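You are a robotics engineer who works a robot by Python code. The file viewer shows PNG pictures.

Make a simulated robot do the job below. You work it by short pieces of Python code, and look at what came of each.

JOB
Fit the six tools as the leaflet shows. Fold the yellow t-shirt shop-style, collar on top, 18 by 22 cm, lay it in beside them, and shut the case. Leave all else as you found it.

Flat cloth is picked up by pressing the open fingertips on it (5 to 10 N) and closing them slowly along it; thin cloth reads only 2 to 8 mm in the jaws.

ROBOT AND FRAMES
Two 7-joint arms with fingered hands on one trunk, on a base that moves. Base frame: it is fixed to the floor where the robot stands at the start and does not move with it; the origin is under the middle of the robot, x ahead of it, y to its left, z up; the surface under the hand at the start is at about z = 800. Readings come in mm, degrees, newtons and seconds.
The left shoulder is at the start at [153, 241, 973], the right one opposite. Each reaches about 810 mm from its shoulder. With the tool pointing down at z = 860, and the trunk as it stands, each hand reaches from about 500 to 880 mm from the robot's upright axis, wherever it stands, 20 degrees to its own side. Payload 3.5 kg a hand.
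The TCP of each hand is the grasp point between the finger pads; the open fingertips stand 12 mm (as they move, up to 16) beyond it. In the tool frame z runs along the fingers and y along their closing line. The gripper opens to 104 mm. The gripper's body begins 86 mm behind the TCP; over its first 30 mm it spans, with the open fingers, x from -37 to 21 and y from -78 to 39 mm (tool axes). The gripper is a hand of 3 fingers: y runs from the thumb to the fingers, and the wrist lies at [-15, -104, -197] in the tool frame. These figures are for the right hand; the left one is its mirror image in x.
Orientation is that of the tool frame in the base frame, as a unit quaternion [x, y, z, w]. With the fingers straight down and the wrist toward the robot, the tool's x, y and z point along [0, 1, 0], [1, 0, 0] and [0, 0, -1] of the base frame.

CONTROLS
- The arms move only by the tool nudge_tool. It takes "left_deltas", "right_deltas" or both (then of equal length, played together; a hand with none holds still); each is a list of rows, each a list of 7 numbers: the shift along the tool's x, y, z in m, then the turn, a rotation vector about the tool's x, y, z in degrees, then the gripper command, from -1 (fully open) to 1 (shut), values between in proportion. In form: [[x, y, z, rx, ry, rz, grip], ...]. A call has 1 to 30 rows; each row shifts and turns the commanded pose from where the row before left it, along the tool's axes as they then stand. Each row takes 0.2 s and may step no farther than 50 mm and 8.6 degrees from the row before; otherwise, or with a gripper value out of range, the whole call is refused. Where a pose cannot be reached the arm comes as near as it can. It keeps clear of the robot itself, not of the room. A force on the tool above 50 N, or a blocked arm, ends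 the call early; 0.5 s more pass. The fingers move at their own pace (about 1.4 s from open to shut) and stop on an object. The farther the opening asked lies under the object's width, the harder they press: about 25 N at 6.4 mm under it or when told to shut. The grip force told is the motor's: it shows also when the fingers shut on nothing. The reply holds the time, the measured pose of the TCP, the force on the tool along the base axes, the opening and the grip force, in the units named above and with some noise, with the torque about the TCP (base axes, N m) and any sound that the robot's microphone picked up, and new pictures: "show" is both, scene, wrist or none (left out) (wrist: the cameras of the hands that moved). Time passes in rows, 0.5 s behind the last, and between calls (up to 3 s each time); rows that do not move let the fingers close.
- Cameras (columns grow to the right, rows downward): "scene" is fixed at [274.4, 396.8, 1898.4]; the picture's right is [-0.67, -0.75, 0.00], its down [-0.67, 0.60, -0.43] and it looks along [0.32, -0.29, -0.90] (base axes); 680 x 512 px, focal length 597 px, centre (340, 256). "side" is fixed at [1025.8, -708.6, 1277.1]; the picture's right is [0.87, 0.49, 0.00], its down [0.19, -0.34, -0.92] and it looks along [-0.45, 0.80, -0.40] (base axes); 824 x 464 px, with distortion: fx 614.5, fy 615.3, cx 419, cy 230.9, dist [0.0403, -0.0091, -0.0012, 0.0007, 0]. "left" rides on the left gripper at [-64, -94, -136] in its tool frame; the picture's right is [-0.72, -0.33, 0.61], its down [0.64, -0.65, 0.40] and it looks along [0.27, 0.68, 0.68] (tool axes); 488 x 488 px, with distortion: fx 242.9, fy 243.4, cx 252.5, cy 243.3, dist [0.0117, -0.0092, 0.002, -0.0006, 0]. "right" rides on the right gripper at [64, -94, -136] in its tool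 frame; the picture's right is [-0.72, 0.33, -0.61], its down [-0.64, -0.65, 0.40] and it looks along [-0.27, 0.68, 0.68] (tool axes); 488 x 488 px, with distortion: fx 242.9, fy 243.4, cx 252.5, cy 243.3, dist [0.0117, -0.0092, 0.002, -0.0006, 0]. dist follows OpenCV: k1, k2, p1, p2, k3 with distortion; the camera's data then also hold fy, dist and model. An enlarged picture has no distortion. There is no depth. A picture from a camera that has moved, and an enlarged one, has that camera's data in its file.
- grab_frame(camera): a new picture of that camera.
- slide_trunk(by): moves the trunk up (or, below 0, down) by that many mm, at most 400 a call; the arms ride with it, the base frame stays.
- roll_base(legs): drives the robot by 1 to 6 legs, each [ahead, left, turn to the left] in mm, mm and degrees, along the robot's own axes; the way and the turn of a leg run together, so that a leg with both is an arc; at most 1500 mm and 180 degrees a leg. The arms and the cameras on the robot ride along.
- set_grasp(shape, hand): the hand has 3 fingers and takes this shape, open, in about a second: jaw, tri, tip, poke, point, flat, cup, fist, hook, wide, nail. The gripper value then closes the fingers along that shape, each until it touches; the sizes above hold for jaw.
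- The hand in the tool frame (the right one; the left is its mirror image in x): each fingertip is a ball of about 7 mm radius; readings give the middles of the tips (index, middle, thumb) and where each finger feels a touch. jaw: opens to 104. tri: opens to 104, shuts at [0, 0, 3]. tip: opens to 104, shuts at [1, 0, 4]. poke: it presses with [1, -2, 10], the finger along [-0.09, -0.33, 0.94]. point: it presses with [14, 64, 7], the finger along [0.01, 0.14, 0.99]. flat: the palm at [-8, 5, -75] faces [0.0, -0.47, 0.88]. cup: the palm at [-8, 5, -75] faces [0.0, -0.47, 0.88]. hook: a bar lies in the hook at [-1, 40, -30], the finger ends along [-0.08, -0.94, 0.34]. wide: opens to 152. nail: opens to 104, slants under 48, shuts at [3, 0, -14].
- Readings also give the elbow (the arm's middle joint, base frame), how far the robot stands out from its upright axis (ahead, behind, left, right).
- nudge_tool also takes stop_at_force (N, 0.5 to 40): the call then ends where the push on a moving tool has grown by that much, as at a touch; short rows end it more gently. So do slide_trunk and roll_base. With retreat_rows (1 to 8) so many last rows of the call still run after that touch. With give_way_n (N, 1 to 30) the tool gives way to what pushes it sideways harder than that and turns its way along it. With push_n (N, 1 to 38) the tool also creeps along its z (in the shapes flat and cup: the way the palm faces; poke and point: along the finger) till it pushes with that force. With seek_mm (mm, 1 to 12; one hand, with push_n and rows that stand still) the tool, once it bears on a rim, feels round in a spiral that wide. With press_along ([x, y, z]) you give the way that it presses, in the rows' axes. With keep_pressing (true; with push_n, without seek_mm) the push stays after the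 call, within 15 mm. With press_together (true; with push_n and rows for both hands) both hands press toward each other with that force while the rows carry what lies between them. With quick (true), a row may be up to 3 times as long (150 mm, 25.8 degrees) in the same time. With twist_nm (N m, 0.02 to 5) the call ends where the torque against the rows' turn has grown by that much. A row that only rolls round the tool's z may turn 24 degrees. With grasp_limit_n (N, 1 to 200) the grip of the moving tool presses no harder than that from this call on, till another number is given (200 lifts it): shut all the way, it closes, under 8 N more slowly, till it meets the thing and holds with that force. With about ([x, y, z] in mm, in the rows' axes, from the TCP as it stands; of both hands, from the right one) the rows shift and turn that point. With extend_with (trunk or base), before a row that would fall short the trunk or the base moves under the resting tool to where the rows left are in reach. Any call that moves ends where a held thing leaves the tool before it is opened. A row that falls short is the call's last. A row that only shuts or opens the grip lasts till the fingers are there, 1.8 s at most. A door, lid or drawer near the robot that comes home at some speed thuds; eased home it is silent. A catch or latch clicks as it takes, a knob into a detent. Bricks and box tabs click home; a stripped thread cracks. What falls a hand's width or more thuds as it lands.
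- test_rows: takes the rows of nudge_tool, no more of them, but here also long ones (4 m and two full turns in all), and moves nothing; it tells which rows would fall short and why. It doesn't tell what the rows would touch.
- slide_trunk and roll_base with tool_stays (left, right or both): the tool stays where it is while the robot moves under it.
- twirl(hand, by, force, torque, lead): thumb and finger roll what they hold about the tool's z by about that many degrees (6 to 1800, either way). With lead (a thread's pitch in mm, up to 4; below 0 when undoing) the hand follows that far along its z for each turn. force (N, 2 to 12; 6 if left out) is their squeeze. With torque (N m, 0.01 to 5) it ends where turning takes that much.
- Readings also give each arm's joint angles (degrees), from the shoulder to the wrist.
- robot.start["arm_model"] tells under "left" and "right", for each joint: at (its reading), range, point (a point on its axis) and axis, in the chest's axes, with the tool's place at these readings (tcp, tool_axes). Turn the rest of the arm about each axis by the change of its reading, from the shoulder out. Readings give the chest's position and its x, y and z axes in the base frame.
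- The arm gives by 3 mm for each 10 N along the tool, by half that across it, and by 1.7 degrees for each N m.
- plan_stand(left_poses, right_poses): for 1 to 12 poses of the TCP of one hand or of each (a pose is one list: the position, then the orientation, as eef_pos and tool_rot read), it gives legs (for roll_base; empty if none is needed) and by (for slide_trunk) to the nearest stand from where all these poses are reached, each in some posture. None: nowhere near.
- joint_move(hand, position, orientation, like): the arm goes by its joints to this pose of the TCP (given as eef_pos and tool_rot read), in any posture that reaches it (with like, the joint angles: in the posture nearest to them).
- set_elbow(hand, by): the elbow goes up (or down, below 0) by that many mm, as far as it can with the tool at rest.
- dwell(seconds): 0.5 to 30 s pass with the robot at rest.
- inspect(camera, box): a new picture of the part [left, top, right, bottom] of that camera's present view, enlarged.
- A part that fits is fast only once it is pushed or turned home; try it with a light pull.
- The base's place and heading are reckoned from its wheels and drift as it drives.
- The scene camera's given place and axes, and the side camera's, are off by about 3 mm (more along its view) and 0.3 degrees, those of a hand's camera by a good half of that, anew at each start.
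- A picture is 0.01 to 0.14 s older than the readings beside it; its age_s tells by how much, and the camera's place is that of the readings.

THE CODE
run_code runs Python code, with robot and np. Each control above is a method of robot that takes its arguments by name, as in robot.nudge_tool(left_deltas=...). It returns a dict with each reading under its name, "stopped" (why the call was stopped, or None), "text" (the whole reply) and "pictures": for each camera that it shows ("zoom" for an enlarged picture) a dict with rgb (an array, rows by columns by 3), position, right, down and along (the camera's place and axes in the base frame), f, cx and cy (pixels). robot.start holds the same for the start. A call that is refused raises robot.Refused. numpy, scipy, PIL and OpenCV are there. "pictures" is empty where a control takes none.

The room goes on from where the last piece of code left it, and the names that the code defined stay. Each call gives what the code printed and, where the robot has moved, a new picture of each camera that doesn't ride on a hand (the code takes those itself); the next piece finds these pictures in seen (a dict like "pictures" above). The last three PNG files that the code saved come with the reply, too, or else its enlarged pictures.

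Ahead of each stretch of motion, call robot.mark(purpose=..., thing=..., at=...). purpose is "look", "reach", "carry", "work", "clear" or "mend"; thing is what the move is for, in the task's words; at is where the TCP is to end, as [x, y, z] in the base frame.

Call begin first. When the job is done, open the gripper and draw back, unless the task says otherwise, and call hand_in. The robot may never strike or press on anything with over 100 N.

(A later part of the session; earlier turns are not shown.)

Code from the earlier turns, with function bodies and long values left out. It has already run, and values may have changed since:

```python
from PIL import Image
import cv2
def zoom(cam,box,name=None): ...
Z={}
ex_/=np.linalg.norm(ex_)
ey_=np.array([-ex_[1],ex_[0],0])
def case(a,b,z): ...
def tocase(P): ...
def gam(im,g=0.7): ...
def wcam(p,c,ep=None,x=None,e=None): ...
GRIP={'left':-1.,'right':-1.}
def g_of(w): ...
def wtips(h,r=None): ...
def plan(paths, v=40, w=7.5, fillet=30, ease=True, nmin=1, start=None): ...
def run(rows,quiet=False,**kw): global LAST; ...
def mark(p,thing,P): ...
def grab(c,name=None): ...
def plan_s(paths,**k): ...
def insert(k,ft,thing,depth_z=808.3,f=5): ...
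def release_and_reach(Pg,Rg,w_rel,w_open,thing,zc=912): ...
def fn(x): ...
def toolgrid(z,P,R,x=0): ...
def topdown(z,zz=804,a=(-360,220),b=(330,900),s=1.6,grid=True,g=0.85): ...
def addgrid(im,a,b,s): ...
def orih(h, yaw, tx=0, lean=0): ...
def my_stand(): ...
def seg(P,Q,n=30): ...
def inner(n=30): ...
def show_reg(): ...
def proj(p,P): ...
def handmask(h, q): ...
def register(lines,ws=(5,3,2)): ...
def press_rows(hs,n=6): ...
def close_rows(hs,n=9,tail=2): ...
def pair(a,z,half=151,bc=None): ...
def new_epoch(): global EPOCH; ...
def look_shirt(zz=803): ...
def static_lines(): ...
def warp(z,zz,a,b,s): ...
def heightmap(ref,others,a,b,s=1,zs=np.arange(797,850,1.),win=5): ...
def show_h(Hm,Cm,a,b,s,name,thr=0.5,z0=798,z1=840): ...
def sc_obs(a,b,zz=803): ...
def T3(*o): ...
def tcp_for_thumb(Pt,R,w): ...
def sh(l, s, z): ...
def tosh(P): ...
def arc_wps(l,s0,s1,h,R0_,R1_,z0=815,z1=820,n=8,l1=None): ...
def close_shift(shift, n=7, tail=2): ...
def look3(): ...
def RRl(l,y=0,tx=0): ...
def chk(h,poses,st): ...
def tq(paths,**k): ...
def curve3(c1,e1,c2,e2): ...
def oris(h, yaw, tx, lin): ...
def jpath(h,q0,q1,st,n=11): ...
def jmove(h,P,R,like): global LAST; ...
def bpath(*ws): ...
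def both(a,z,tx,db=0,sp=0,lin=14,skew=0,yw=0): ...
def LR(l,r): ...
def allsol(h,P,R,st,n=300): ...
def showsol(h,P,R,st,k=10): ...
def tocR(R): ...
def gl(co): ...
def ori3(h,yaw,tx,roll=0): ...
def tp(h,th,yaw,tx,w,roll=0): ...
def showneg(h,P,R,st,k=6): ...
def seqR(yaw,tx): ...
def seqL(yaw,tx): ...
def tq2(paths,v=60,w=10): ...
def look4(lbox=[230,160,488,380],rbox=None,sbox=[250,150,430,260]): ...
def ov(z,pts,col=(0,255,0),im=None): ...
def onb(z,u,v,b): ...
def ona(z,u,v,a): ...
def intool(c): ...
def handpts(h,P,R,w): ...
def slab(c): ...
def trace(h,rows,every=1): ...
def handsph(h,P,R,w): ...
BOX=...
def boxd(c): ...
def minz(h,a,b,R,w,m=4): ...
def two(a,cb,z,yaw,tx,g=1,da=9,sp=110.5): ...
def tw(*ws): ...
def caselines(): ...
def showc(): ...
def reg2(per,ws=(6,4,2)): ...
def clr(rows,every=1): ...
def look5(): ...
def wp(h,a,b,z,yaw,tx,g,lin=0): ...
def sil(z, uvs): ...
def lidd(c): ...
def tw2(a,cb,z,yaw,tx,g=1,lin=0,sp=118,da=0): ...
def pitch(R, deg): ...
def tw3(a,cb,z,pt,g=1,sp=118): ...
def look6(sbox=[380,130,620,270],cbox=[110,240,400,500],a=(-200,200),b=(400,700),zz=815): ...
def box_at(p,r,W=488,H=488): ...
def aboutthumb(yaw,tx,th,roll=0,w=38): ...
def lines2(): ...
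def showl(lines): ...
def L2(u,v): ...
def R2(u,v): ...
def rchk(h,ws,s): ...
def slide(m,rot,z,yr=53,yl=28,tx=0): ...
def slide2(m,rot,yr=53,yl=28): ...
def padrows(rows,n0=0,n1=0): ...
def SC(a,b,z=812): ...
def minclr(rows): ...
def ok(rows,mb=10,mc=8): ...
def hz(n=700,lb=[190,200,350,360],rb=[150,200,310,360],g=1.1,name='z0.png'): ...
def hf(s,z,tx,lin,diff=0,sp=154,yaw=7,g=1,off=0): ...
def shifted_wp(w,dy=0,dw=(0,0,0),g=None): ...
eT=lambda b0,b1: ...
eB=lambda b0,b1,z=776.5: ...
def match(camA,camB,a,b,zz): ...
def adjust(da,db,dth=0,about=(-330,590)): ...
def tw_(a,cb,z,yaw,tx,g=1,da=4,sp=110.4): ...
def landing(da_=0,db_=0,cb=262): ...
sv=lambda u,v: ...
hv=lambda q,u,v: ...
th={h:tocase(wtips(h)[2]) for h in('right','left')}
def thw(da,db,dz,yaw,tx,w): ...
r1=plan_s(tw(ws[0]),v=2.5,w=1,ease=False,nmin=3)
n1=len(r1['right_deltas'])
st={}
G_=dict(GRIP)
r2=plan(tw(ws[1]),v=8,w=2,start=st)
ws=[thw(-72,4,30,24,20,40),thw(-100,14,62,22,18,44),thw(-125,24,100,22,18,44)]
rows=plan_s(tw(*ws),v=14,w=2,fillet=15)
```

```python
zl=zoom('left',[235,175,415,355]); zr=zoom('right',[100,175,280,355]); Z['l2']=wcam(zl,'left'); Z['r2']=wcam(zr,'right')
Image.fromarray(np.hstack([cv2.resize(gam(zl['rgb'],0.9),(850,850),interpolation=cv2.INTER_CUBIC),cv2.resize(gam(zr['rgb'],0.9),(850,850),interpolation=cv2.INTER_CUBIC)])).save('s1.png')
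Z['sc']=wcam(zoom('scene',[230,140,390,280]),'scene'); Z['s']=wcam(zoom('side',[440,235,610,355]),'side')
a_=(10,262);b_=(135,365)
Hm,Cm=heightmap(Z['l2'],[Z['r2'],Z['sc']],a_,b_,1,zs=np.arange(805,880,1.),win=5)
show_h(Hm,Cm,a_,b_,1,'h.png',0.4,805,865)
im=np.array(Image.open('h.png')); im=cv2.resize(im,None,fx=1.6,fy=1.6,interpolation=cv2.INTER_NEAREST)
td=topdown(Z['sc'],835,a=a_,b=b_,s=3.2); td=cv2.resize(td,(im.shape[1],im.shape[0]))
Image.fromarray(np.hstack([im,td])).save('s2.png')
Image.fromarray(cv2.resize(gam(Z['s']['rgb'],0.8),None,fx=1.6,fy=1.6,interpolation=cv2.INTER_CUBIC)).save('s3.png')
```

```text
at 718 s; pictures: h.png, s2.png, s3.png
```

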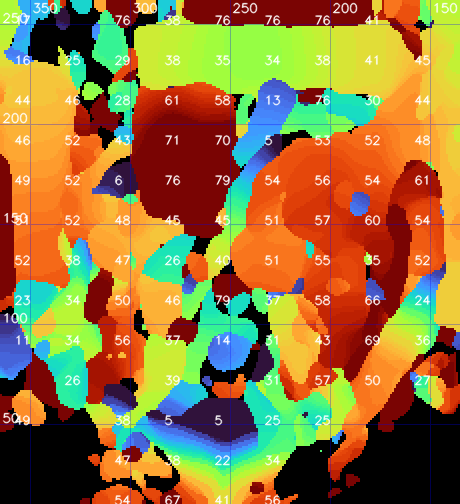

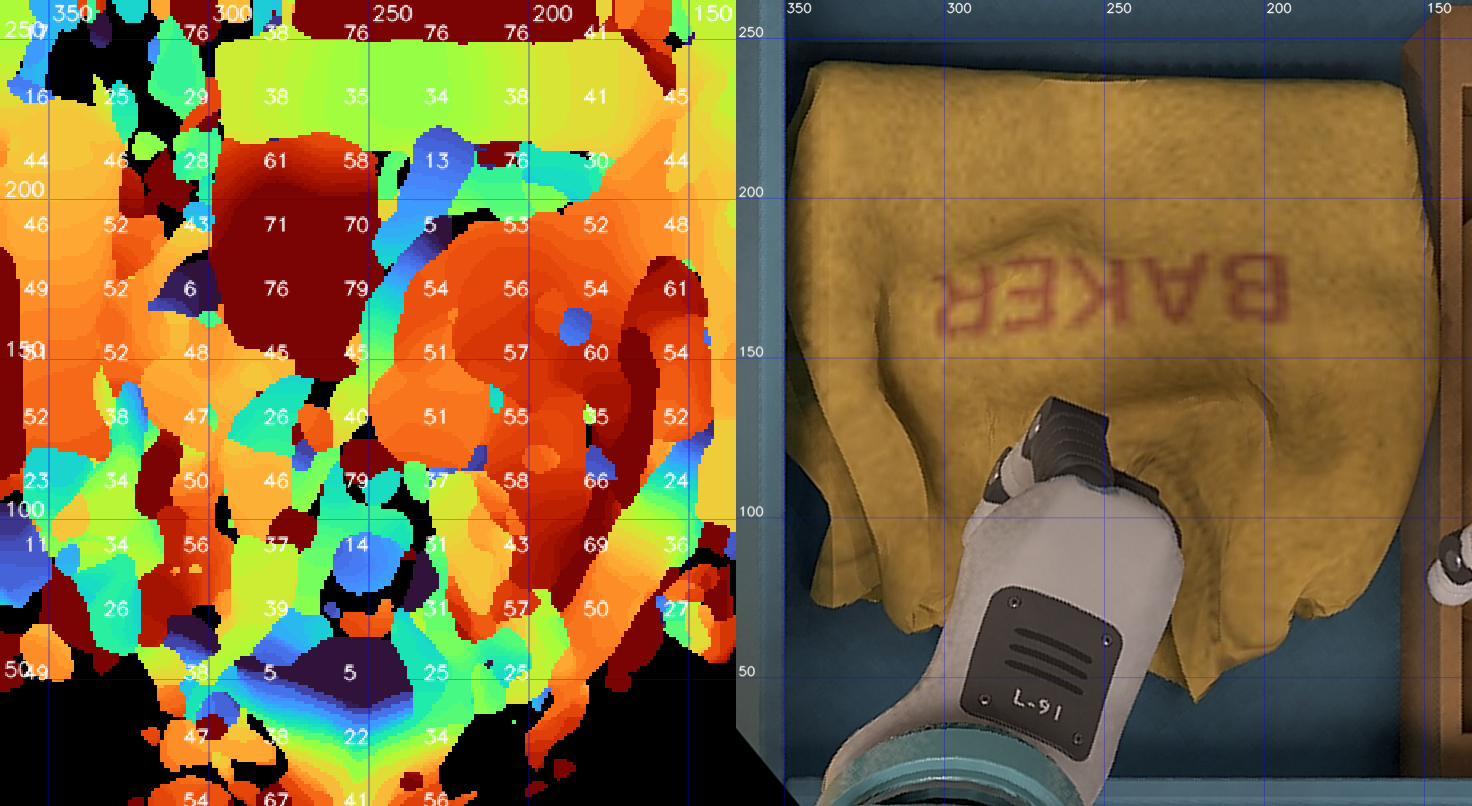

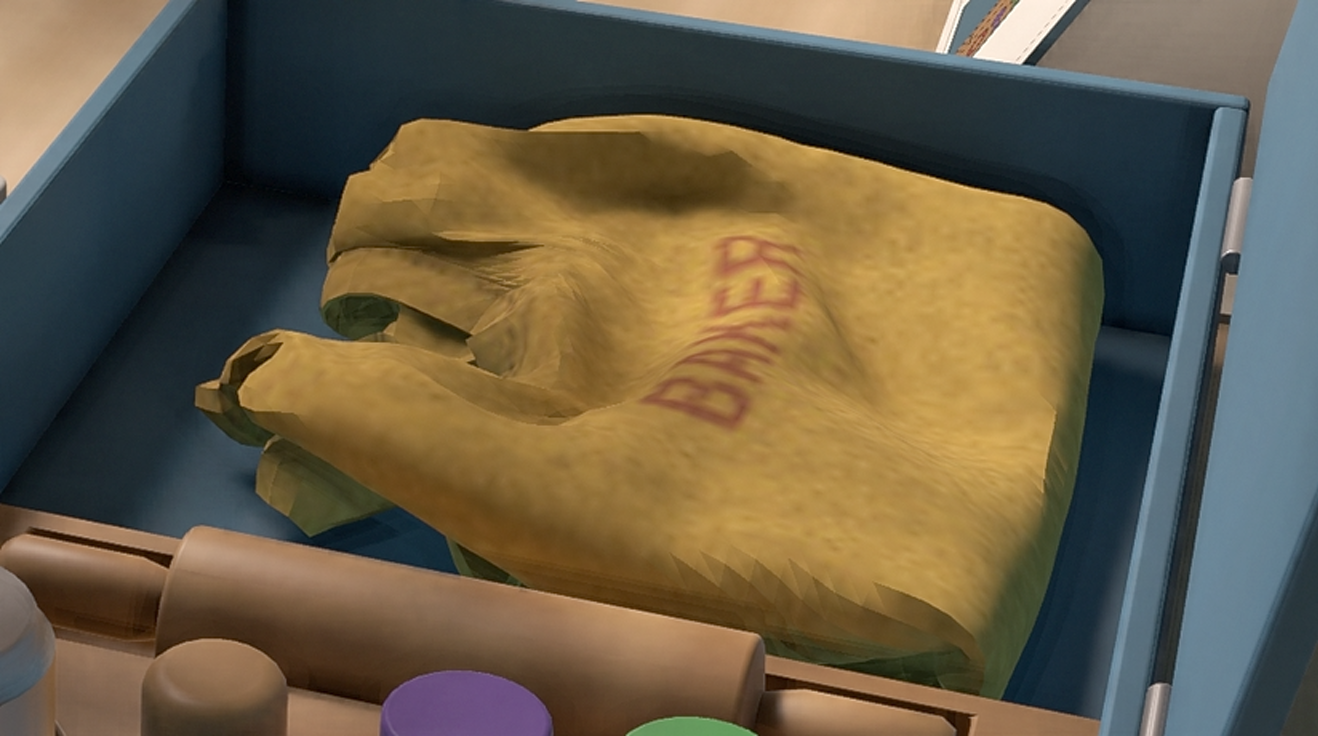

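View s1.png

```text
The path s1.png is not an absolute path, it should start with `/`. Maybe you meant /s1.png?
```

```python
import os; print(os.getcwd())
Image.fromarray(np.hstack([cv2.resize(gam(zl['rgb'],0.9),(850,850),interpolation=cv2.INTER_CUBIC),cv2.resize(gam(zr['rgb'],0.9),(850,850),interpolation=cv2.INTER_CUBIC)])).save('s1.png')
print(sorted([f for f in os.listdir('.') if f.endswith('.png')],key=os.path.getmtime)[-40:])
```

```text
/workdir/runs/start0
['z3.png', 'm2.png', 'm3.png', 'm.png', 'r.png', 'l.png', 'zl.png', 'zr.png', 's.png', 'a3.png', 'a1.png', 'a2.png', 'z2.png', 'hm2.png', 'hm.png', 'z1.png', 'c_left.png', 'c_right.png', 'z0.png', 'zs.png', 'zc.png', 'h.png', 's2.png', 's3.png', 's1.png']
at 718 s; pictures: s1.png
```

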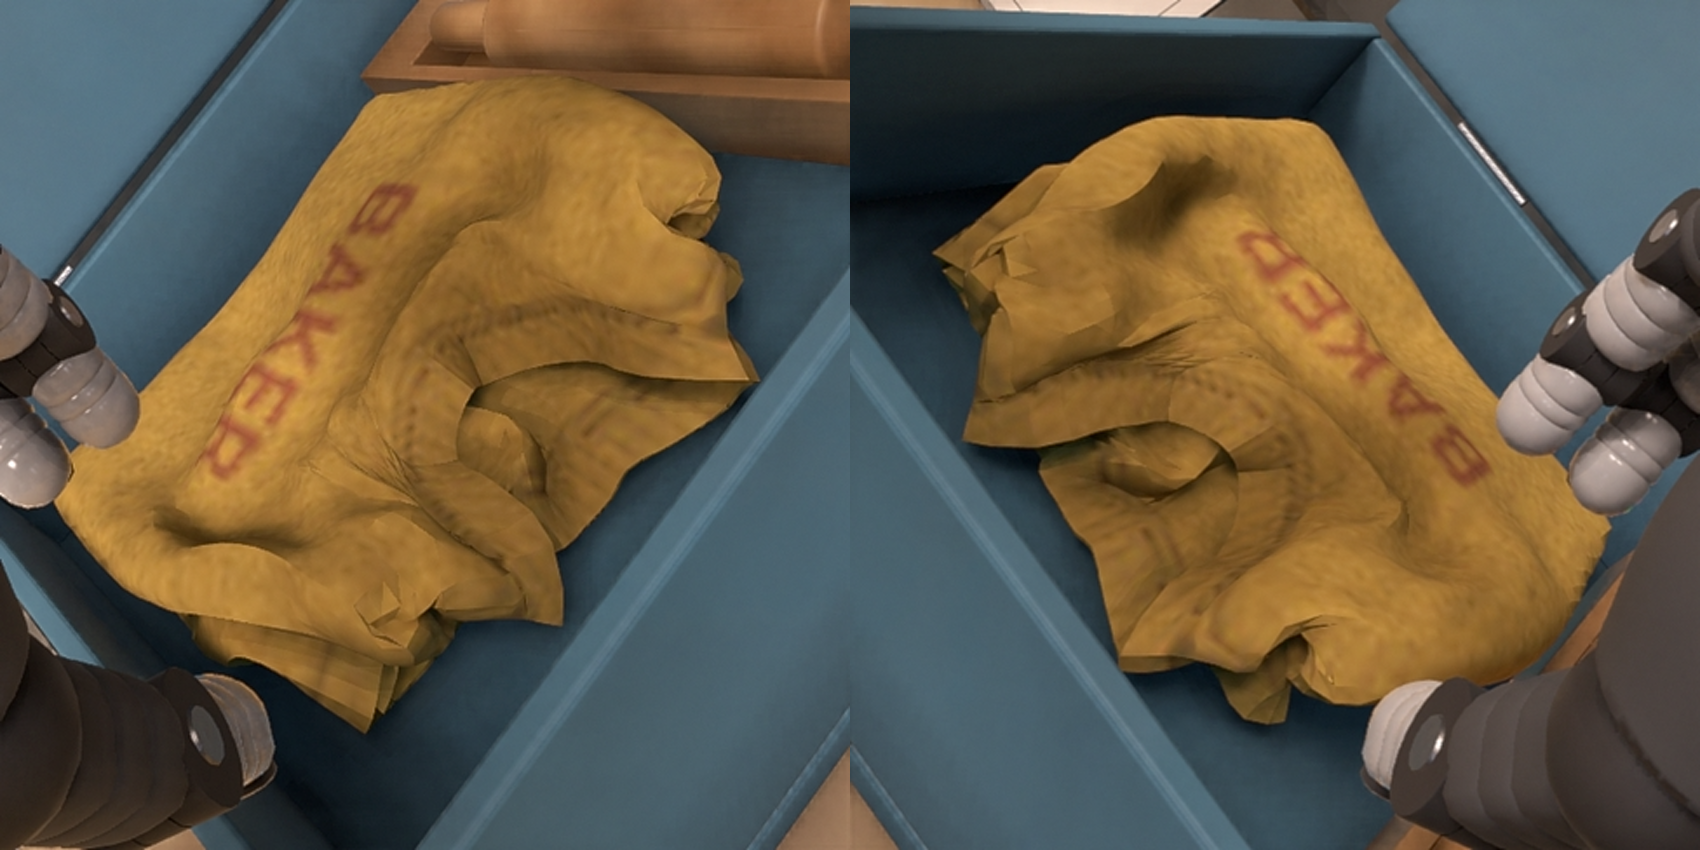

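```python
nl=zl['rgb'].shape[0]; print(zl['rgb'].shape)
Lp=lambda u,v:(Z['l2'],u*nl/850,v*nl/850); Rp=lambda u,v:(Z['r2'],(u-850)*nl/850,v*nl/850)
pts={'R collar tip':((757,380),(1120,668)),'L collar tip':((562,625),(965,440)),'collar front':((457,460),(1172,420)),'collar front2':((478,385),(1238,470)),
'R shoulder':((718,195),(1322,690)),'L shoulder':((415,660),(965,275)),'L hem':((368,732),(935,255)),'R hem':((740,270),(1283,722)),'B':((395,205),(1462,458)),'R':((228,462),(1262,250)),'K':((303,345),(1350,340)),
'back collar':((628,470),(1085,545)),'far R':((375,97),(1608,520)),'far L':((62,480),(1315,123)),'Lridge':((250,545),(1150,180)),'Rnotch':((668,222),(1325,620))}
for n_,(p,q) in pts.items(): print(n_,*T3(Lp(*p),Rp(*q)))
```

```text
(488, 488, 3)
R collar tip [ 47.1 215.3 824. ] [0.8, 0.8]
L collar tip [ 60.1 284.8 811.3] [0.6, 0.6]
collar front [103.5 263.6 827.1] [0.5, 0.5]
collar front2 [111.5 242.5 828.5] [1.3, 1.3]
R shoulder [ 68.  182.6 846.8] [0.3, 0.3]
L shoulder [ 63.3 313.1 840.6] [0.0, 0.0]
L hem [ 81.2 334.  818. ] [0.6, 0.6]
R hem [ 80.8 181.5 813.9] [1.5, 1.5]
B [159.1 207.6 855.4] [0.2, 0.2]
R [165.  299.6 841.3] [0.4, 0.4]
K [160.7 257.8 849.2] [0.1, 0.1]
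back collar [ 63.7 245.5 819.5] [1.2, 1.2]
far R [224.1 160.6 845.1] [0.7, 0.7]
far L [222.  337.7 852.1] [0.7, 0.7]
Lridge [108.3 315.6 864.1] [2.0, 2.0]
Rnotch [ 72.4 195.  853.2] [2.0, 2.0]
at 718 s; pictures: none, as the robot has not moved
```

```python
def ymask(rgb):
    hsv=cv2.cvtColor(cv2.GaussianBlur(rgb,(0,0),0.8),cv2.COLOR_RGB2HSV).astype(int); Hh,S_,V_=hsv[...,0],hsv[...,1],hsv[...,2]
    y=(Hh>=17)&(Hh<=60)&(S_>95); blue=(Hh>=85)&(Hh<=115)&(S_>70); wood=(Hh>=5)&(Hh<=15)&(S_>110)
    return y,blue,wood
def rayhit(o,Pc,lo,hi):
    d=Pc-o; d=np.where(np.abs(d)<1e-6,1e-6,d); t1=(np.array(lo)-o)/d; t2=(np.array(hi)-o)/d
    tn=np.minimum(t1,t2).max(1); tf=np.maximum(t1,t2).min(1); return (tn<tf)&(tn<1)&(tf>0)
def hull(cams,a=(8,261),b=(140,361),z=(808,876),st=2):
    aa=np.arange(*a,st);bb=np.arange(*b,st);zz=np.arange(*z,st); A3,B3,Z3=np.meshgrid(aa,bb,zz,indexing='ij'); Pc=np.stack([A3,B3,Z3],-1).reshape(-1,3).astype(float)
    Pw=case(0,0,0)+Pc[:,:1]*ex_+Pc[:,1:2]*ey_+Pc[:,2:]*np.array([0,0,1.]); keep=np.ones(len(Pc),bool); seen_=np.zeros(len(Pc),int)
    for c in cams:
        y,blue,wood=ymask(c['rgb']); q=proj(c,Pw); u=np.round(q[:,0]).astype(int); v=np.round(q[:,1]).astype(int); Hh,Ww=y.shape
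        ins=(u>=0)&(u<Ww)&(v>=0)&(v<Hh); u=np.clip(u,0,Ww-1); v=np.clip(v,0,Hh-1); o=tocase(c['position'])
        occ=np.zeros(len(Pc),bool)
        for lo,hi in BOX: occ|=rayhit(o,Pc,np.array(lo)-2,np.array(hi)+2)
        keep&=~(ins&~occ&(blue|wood)[v,u]); seen_+=ins&~occ&y[v,u]
    return aa,bb,zz,(keep&(seen_>=2)).reshape(A3.shape)
def showhull(hl,name):
    aa,bb,zz,K=hl; tp_=np.where(K.any(2),zz[len(zz)-1-K[...,::-1].argmax(2)],0)
    im=cv2.applyColorMap(np.clip((tp_-805)/70*255,0,255).astype(np.uint8),cv2.COLORMAP_TURBO)[...,::-1].copy(); im[tp_==0]=0
    im=cv2.resize(im[::-1,::-1],None,fx=6,fy=6,interpolation=cv2.INTER_NEAREST); im=addgrid(im,(aa[0]-1,aa[-1]+1),(bb[0]-1,bb[-1]+1),3); Image.fromarray(im).save(name)
    for a in range(40,250,20):
        i=np.abs(aa-a).argmin(); m=K[i].any(1)
        if m.any(): print('a',a,'b',bb[m].min(),bb[m].max(),'w',bb[m].max()-bb[m].min(),'top',tp_[i].max())
    for b in range(160,350,20):
        j=np.abs(bb-b).argmin(); m=K[:,j].any(1)
        if m.any(): print('b',b,'a',aa[m].min(),aa[m].max(),'l',aa[m].max()-aa[m].min())
hl=hull([Z['l2'],Z['r2'],Z['sc'],Z['s']]); showhull(hl,'s1.png')
ms=[]
for c in [Z['l2'],Z['r2'],Z['sc'],Z['s']]:
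    y,bl,wo=ymask(c['rgb']); ms.append(cv2.resize((np.stack([y|wo,y,bl],-1)*255).astype(np.uint8),(400,400)))
Image.fromarray(np.hstack(ms)).save('s2.png')
```

```text
a 40 b 264 264 w 0 top 862
a 60 b 196 304 w 108 top 850
a 80 b 170 334 w 164 top 874
a 100 b 156 338 w 182 top 874
a 120 b 146 352 w 206 top 874
a 140 b 146 358 w 212 top 874
a 160 b 146 358 w 212 top 874
a 180 b 146 352 w 206 top 874
a 200 b 146 354 w 208 top 870
a 220 b 146 356 w 210 top 856
a 240 b 146 356 w 210 top 842
b 160 a 94 250 l 156
b 180 a 68 250 l 182
b 200 a 56 242 l 186
b 220 a 46 242 l 196
b 240 a 54 244 l 190
b 260 a 62 244 l 182
b 280 a 58 242 l 184
b 300 a 58 242 l 184
b 320 a 64 256 l 192
b 340 a 106 258 l 152
at 718 s; pictures: s1.png, s2.png
```

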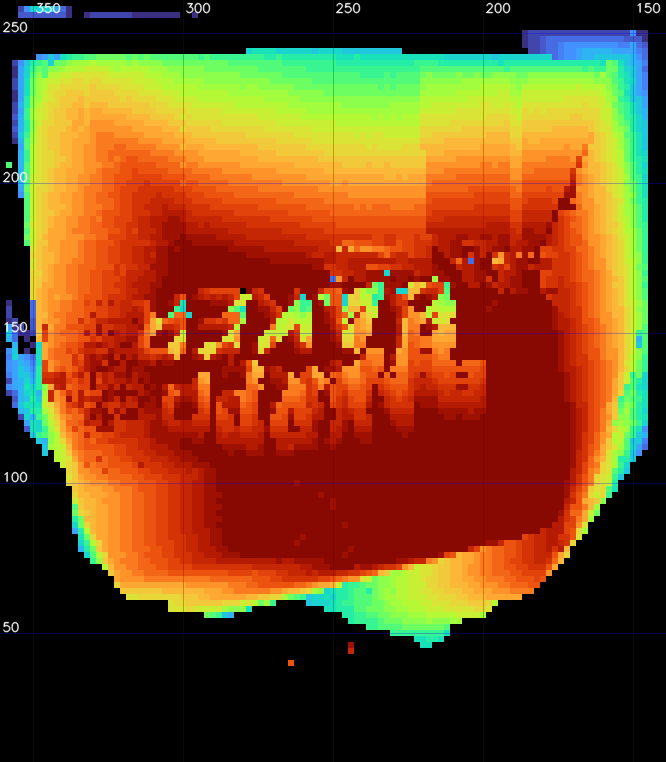

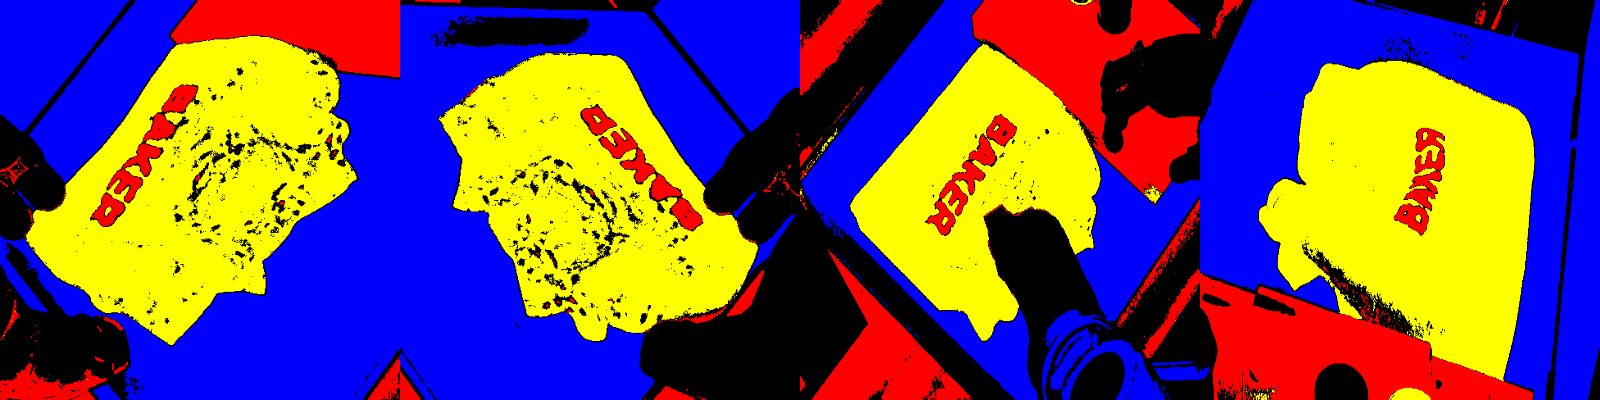

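```python
def span(h,thumb,fing,z,lin=0):
    # thumb, fing: (a,b) of thumb tip and of the middle of the two finger tips; z: height of the tips' middles
    d=np.array(fing,float)-np.array(thumb,float); s=1 if h=='right' else -1; yaw=np.degrees(np.arctan2(d[1],d[0])); w=np.linalg.norm(d)-14.5
    R=oris(h,yaw,0,lin); m=(np.array(thumb)+np.array(fing))/2; P=case(m[0],m[1],z)-R@np.array([-1.2*s,0,3.5]); return (P,R,g_of(w))
for lin in(-14,14):
    w=span('right',(103,192),(185,195),880,lin); print(lin,w[1][:,2].round(2),tocase(w[0]+w[1]@np.array([64,-94,-136])).round())
```

```text
-14 [ 0.05 -0.24 -0.97] [  46.  287. 1000.]
14 [-0.05  0.24 -0.97] [  49.  220. 1031.]
at 718 s; pictures: none, as the robot has not moved
```

```python
def both(tR,fR,tL,fL,z,lr=15,ll=3): return {'right':span('right',tR,fR,z,lr),'left':span('left',tL,fL,z,ll)}
A0=both((96,190),(180,194),(96,314),(180,312),905)
A1=both((103,192),(186,195),(103,313),(186,311),868)
A2=both((82,184),(188,195),(82,319),(188,311),824)
A3=both((73,180),(189,195),(73,322),(189,311),816)
for w in(A0,A1,A2,A3):
    C={h:handsph(h,w[h][0],w[h][1],(1-w[h][2])*52) for h in w}; (c1,r1),(c2,r2)=C.values()
    print({h:(tocase(w[h][0]).round().tolist(),round((1-w[h][2])*52),round((boxd(C[h][0])-C[h][1]).min(),1),int((boxd(C[h][0])-C[h][1]).argmin()),round((lidd(C[h][0])-C[h][1]).min())) for h in w},'between',round((np.linalg.norm(c1[:,None]-c2[None],axis=2)-r1[:,None]-r2[None]).min()))
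rows=plan_s(tw(A0,A1,A2,A3),v=20,w=6,fillet=15); ok(rows); clr(rows)
```

```text
{'right': ([138.0, 192.0, 909.0], 70, np.float64(58.9), 10, 74), 'left': ([138.0, 312.0, 909.0], 70, np.float64(40.5), 10, 75)} between 0
{'right': ([144.0, 194.0, 872.0], 69, np.float64(38.4), 10, 61), 'left': ([144.0, 311.0, 872.0], 69, np.float64(29.9), 11, 62)} between -4
{'right': ([135.0, 190.0, 828.0], 92, np.float64(26.1), 12, 75), 'left': ([135.0, 314.0, 828.0], 92, np.float64(22.8), 13, 78)} between 15
{'right': ([131.0, 188.0, 820.0], 102, np.float64(20.2), 3, 76), 'left': ([131.0, 316.0, 820.0], 102, np.float64(20.2), 13, 79)} between 22
rows 13 every row is in reach between -2.7 case 20.2 NOT OK
0 r [26.0, 184.0, 946.0] 51.4 l [30.0, 327.0, 947.0] 52.5 between 72
1 r [44.0, 185.0, 940.0] 46.2 l [48.0, 325.0, 941.0] 47.8 between 58
2 r [62.0, 186.0, 934.0] 44.7 l [65.0, 322.0, 935.0] 46.8 between 45
3 r [80.0, 188.0, 928.0] 48.1 l [82.0, 320.0, 929.0] 48.9 between 33
4 r [98.0, 189.0, 922.0] 55.8 l [99.0, 318.0, 922.0] 48.0 between 22
5 r [116.0, 190.0, 916.0] 66.4 l [116.0, 315.0, 916.0] 46.7 between 11
6 r [133.0, 192.0, 909.0] 59.0 l [133.0, 313.0, 908.0] 40.4 between 2
7 r [141.0, 193.0, 892.0] 47.6 l [141.0, 312.0, 892.0] 32.6 between -2
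8 r [143.0, 193.0, 873.0] 38.5 l [143.0, 311.0, 873.0] 30.0 between -3
9 r [141.0, 192.0, 854.0] 32.9 l [141.0, 312.0, 854.0] 29.1 between 4
10 r [137.0, 190.0, 836.0] 28.0 l [137.0, 313.0, 836.0] 26.9 between 11
11 r [133.0, 189.0, 824.0] 23.5 l [133.0, 315.0, 824.0] 21.2 between 18
12 r [131.0, 188.0, 820.0] 20.2 l [131.0, 316.0, 820.0] 20.2 between 22
at 718 s; pictures: scene, side
```

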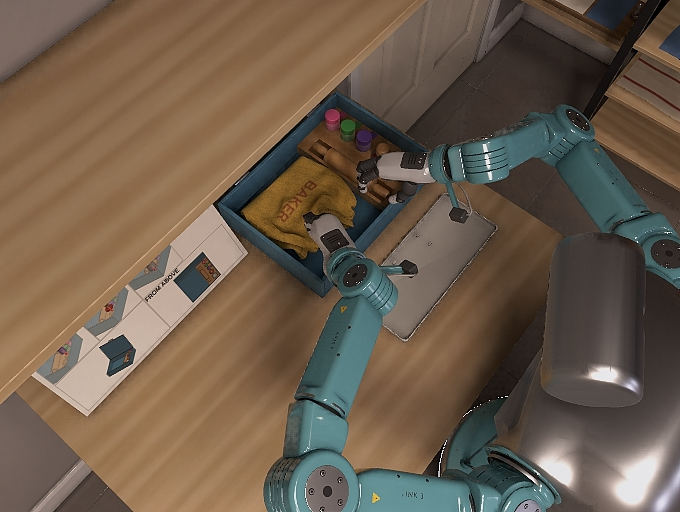

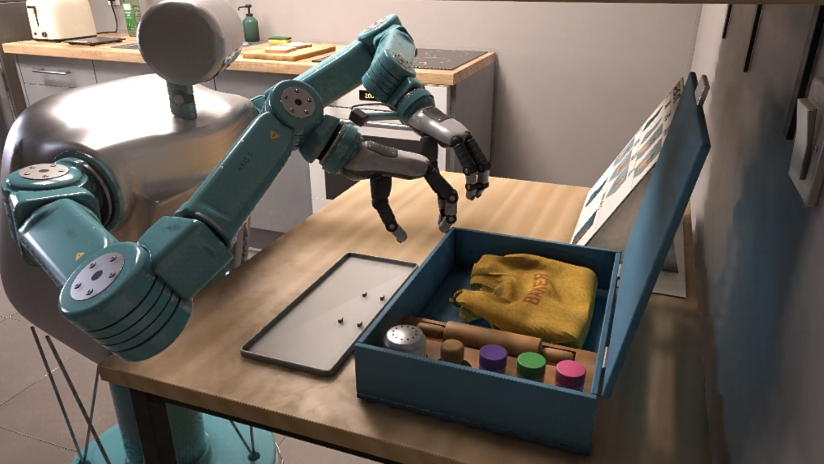

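```python
kw=dict(lr=20,ll=11)
A0=both((94,187),(178,194),(94,317),(178,312),905,**kw)
A1=both((103,190),(186,195),(103,314),(186,311),868,**kw)
A2=both((83,184),(188,195),(83,319),(188,311),828,**kw)
A3=both((73,180),(189,195),(73,322),(189,311),828,**kw)
rows=plan_s(tw(A0,A1,A2),v=16,w=6,fillet=15)
w=both((73,180),(189,195),(73,322),(189,311),817,**kw); print({h:round((boxd(handsph(h,w[h][0],w[h][1],102)[0])-handsph(h,w[h][0],w[h][1],102)[1]).min(),1) for h in w})
if ok(rows,mb=12,mc=8):
    mark('work','yellow t-shirt',A2['right'][0]); r=run(rows)
    Z['s']=wcam(zoom('side',[420,210,620,350]),'side'); Z['sc']=wcam(zoom('scene',[200,80,440,300]),'scene')
    Image.fromarray(np.hstack([cv2.resize(gam(Z['s']['rgb'],0.8),(1100,620)),cv2.resize(topdown(Z['sc'],826,a=(-20,290),b=(110,400),s=3),(580,620))])).save('s1.png')
    l=grab('left'); r=grab('right')
    Image.fromarray(np.hstack([cv2.resize(gam(l['rgb'],0.8),(800,800),interpolation=cv2.INTER_CUBIC),cv2.resize(gam(r['rgb'],0.8),(800,800),interpolation=cv2.INTER_CUBIC)])).save('s3.png')
    for h in('right','left'): print(h,[tocase(p).round(1).tolist() for p in wtips(h)])
```

```text
{'right': np.float64(16.4), 'left': np.float64(11.4)}
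rows 15 every row is in reach between 36.0 case 15.5 OK
rows 15
right W [771.4 -20.1 833.1] case [133.9 188.1 833.1] yaw 6.1 z [-0.03   0.335 -0.942] F [-1.4, -0.9, 2.6] T [-0.02, -0.13, 0.01] w 91.8 gf 0.0 
   tips [[6.8, 51.8, 3.5], [-10.4, 51.6, 4.0], [0.2, -52.8, 2.9]] q [98.2, 21.8, -57.9, 75.8, 58.5, -72.1, 46.2] elb [-163.   -74.2  917.2]
left W [752.9 106.7 831.5] case [135.2 316.2 831.5] yaw -4.1 z [-0.015 -0.193 -0.981] F [-0.6, 0.5, 1.8] T [-0.02, -0.07, 0.01] w 89.6 gf 0.0 
   tips [[-6.2, 52.0, 4.4], [11.0, 52.2, 4.0], [-0.1, -53.1, 2.6]] q [130.5, 19.2, -111.4, 74.2, 85.9, -50.0, 60.9] elb [-162.4  574.4 1056.8]
  t 721.4 stopped: None ["left joints allow a turn about the tool's z of: [70.0, -70.0]", "right joints allow a turn about the tool's z of: [70.0, -70.0]"]
right [[184.7, 201.1, 832.4], [186.2, 185.2, 826.1], [81.3, 183.7, 830.1]]
left [[186.6, 305.6, 828.3], [188.0, 322.5, 825.3], [82.2, 319.4, 829.0]]
at 724 s; pictures: scene, side, s1.png, s3.png
```

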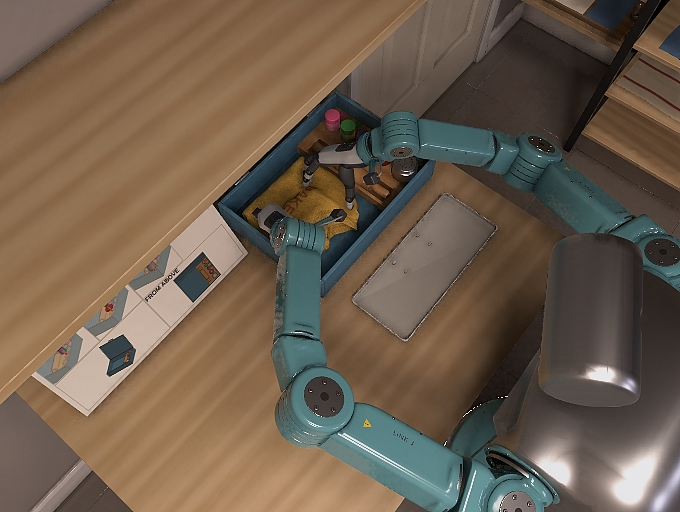

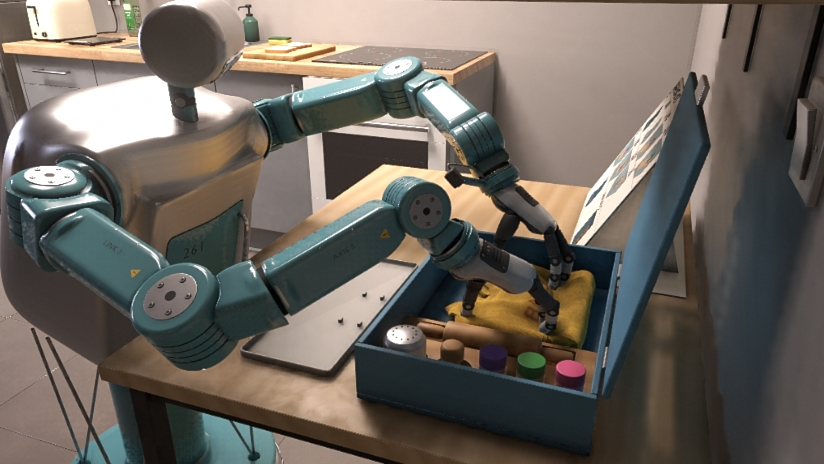

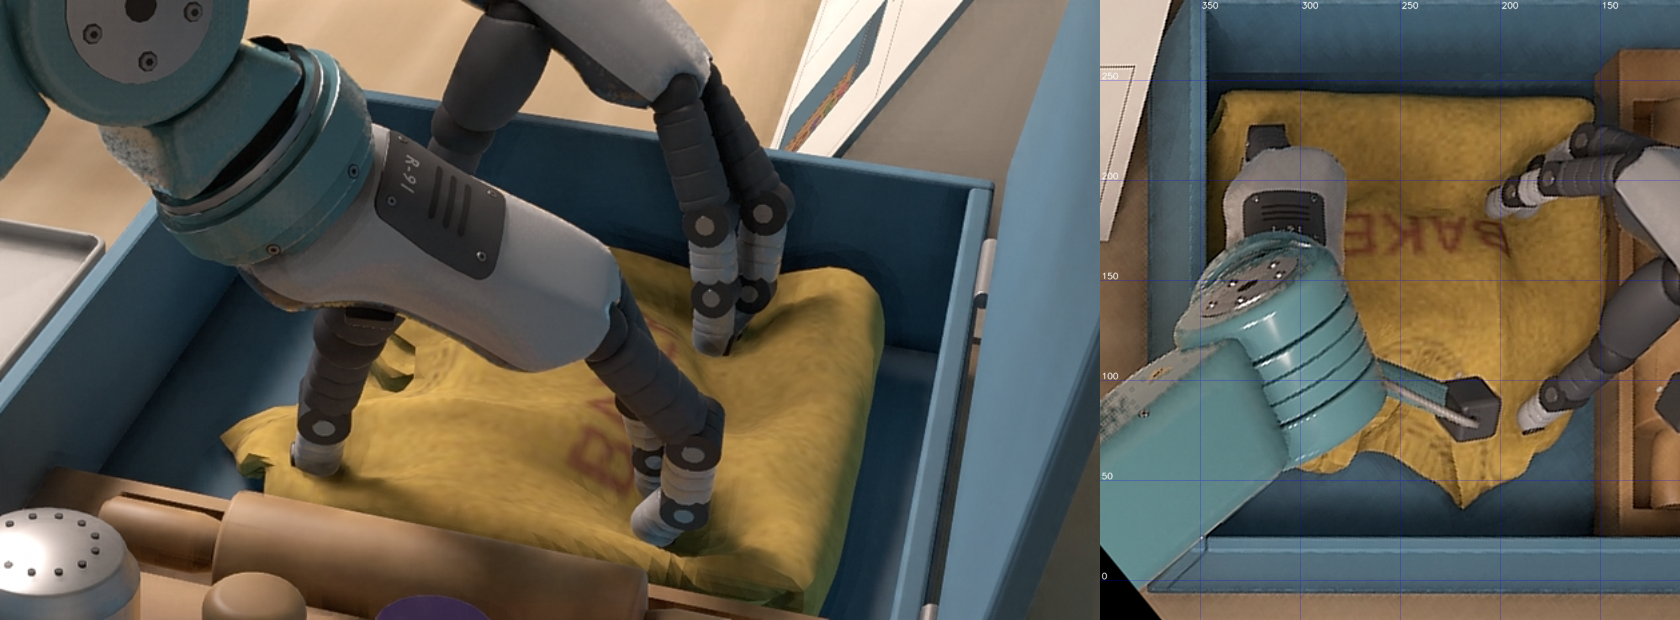

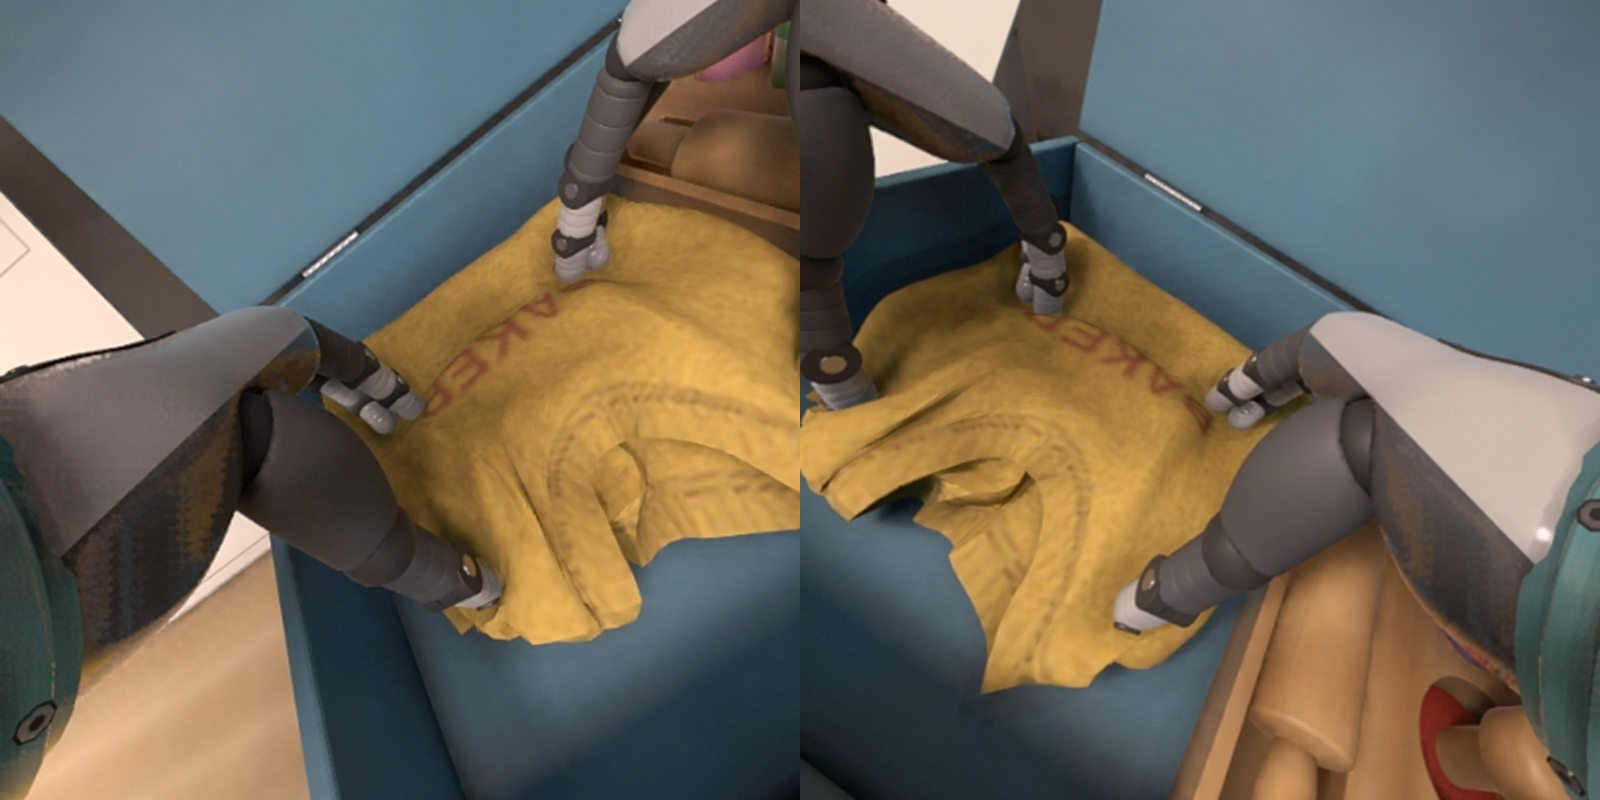

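```python
A3=both((73,169),(188,194),(73,332),(188,312),828,lr=16,ll=5)
w=both((73,169),(188,194),(73,332),(188,312),818,lr=16,ll=5); print({h:(round((boxd(handsph(h,w[h][0],w[h][1],102)[0])-handsph(h,w[h][0],w[h][1],102)[1]).min(),1),round((1-w[h][2])*52,1)) for h in w})
rows=padrows(plan_s(tw(A3),v=2,w=1),3,1)
if ok(rows,mb=12,mc=8):
    mark('work','yellow t-shirt',A3['right'][0]); r=run(rows,push_n=5)
    Z['s']=wcam(zoom('side',[420,210,620,350]),'side'); Z['sc']=wcam(zoom('scene',[200,80,440,300]),'scene')
    Image.fromarray(np.hstack([cv2.resize(gam(Z['s']['rgb'],0.8),(1100,620)),cv2.resize(topdown(Z['sc'],822,a=(-20,290),b=(110,400),s=3),(580,620))])).save('s1.png')
    l=grab('left'); r=grab('right')
    Image.fromarray(np.hstack([cv2.resize(gam(l['rgb'],0.8),(800,800),interpolation=cv2.INTER_CUBIC),cv2.resize(gam(r['rgb'],0.8),(800,800),interpolation=cv2.INTER_CUBIC)])).save('s3.png')
    for h in('right','left'): print(h,[tocase(p).round(1).tolist() for p in wtips(h)])
```

```text
{'right': (np.float64(11.8), 103.2), 'left': (np.float64(15.2), 102.2)}
rows 14 every row is in reach between 49.7 case 13.9 OK
rows 14
right W [768.5 -25.1 831. ] case [130.3 183.6 831. ] yaw 12.1 z [-0.046  0.279 -0.959] F [-1.6, -0.9, 6.0] T [0.09, -0.34, -0.04] w 102.9 gf 0.0 
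   tips [[5.6, 55.5, 4.1], [-10.4, 59.1, 4.3], [0.2, -59.3, 1.7]] q [98.5, 22.2, -58.1, 75.1, 60.9, -72.0, 38.2] elb [-165.5  -73.8  918.2]
left W [748.1 110.2 828.8] case [130.9 320.5 828.8] yaw -10.1 z [-0.005 -0.088 -0.996] F [-0.7, 0.8, 4.2] T [0.07, -0.18, 0.02] w 98.1 gf 0.0 
   tips [[-5.9, 56.8, 3.0], [10.1, 59.0, 4.8], [-0.2, -57.4, 2.2]] q [130.7, 18.8, -111.6, 75.0, 84.8, -51.1, 54.3] elb [-160.5  569.4 1058. ]
  t 727.0 stopped: None ["left joints allow a turn about the tool's z of: [70.0, -70.0]", "right joints allow a turn about the tool's z of: [80.0, -60.0]"]
right [[183.3, 201.6, 829.4], [190.1, 187.4, 824.7], [72.2, 171.9, 828.5]]
left [[185.8, 304.5, 826.9], [190.7, 319.6, 823.7], [74.4, 330.2, 826.0]]
at 727 s; pictures: scene, side, s1.png, s3.png
```

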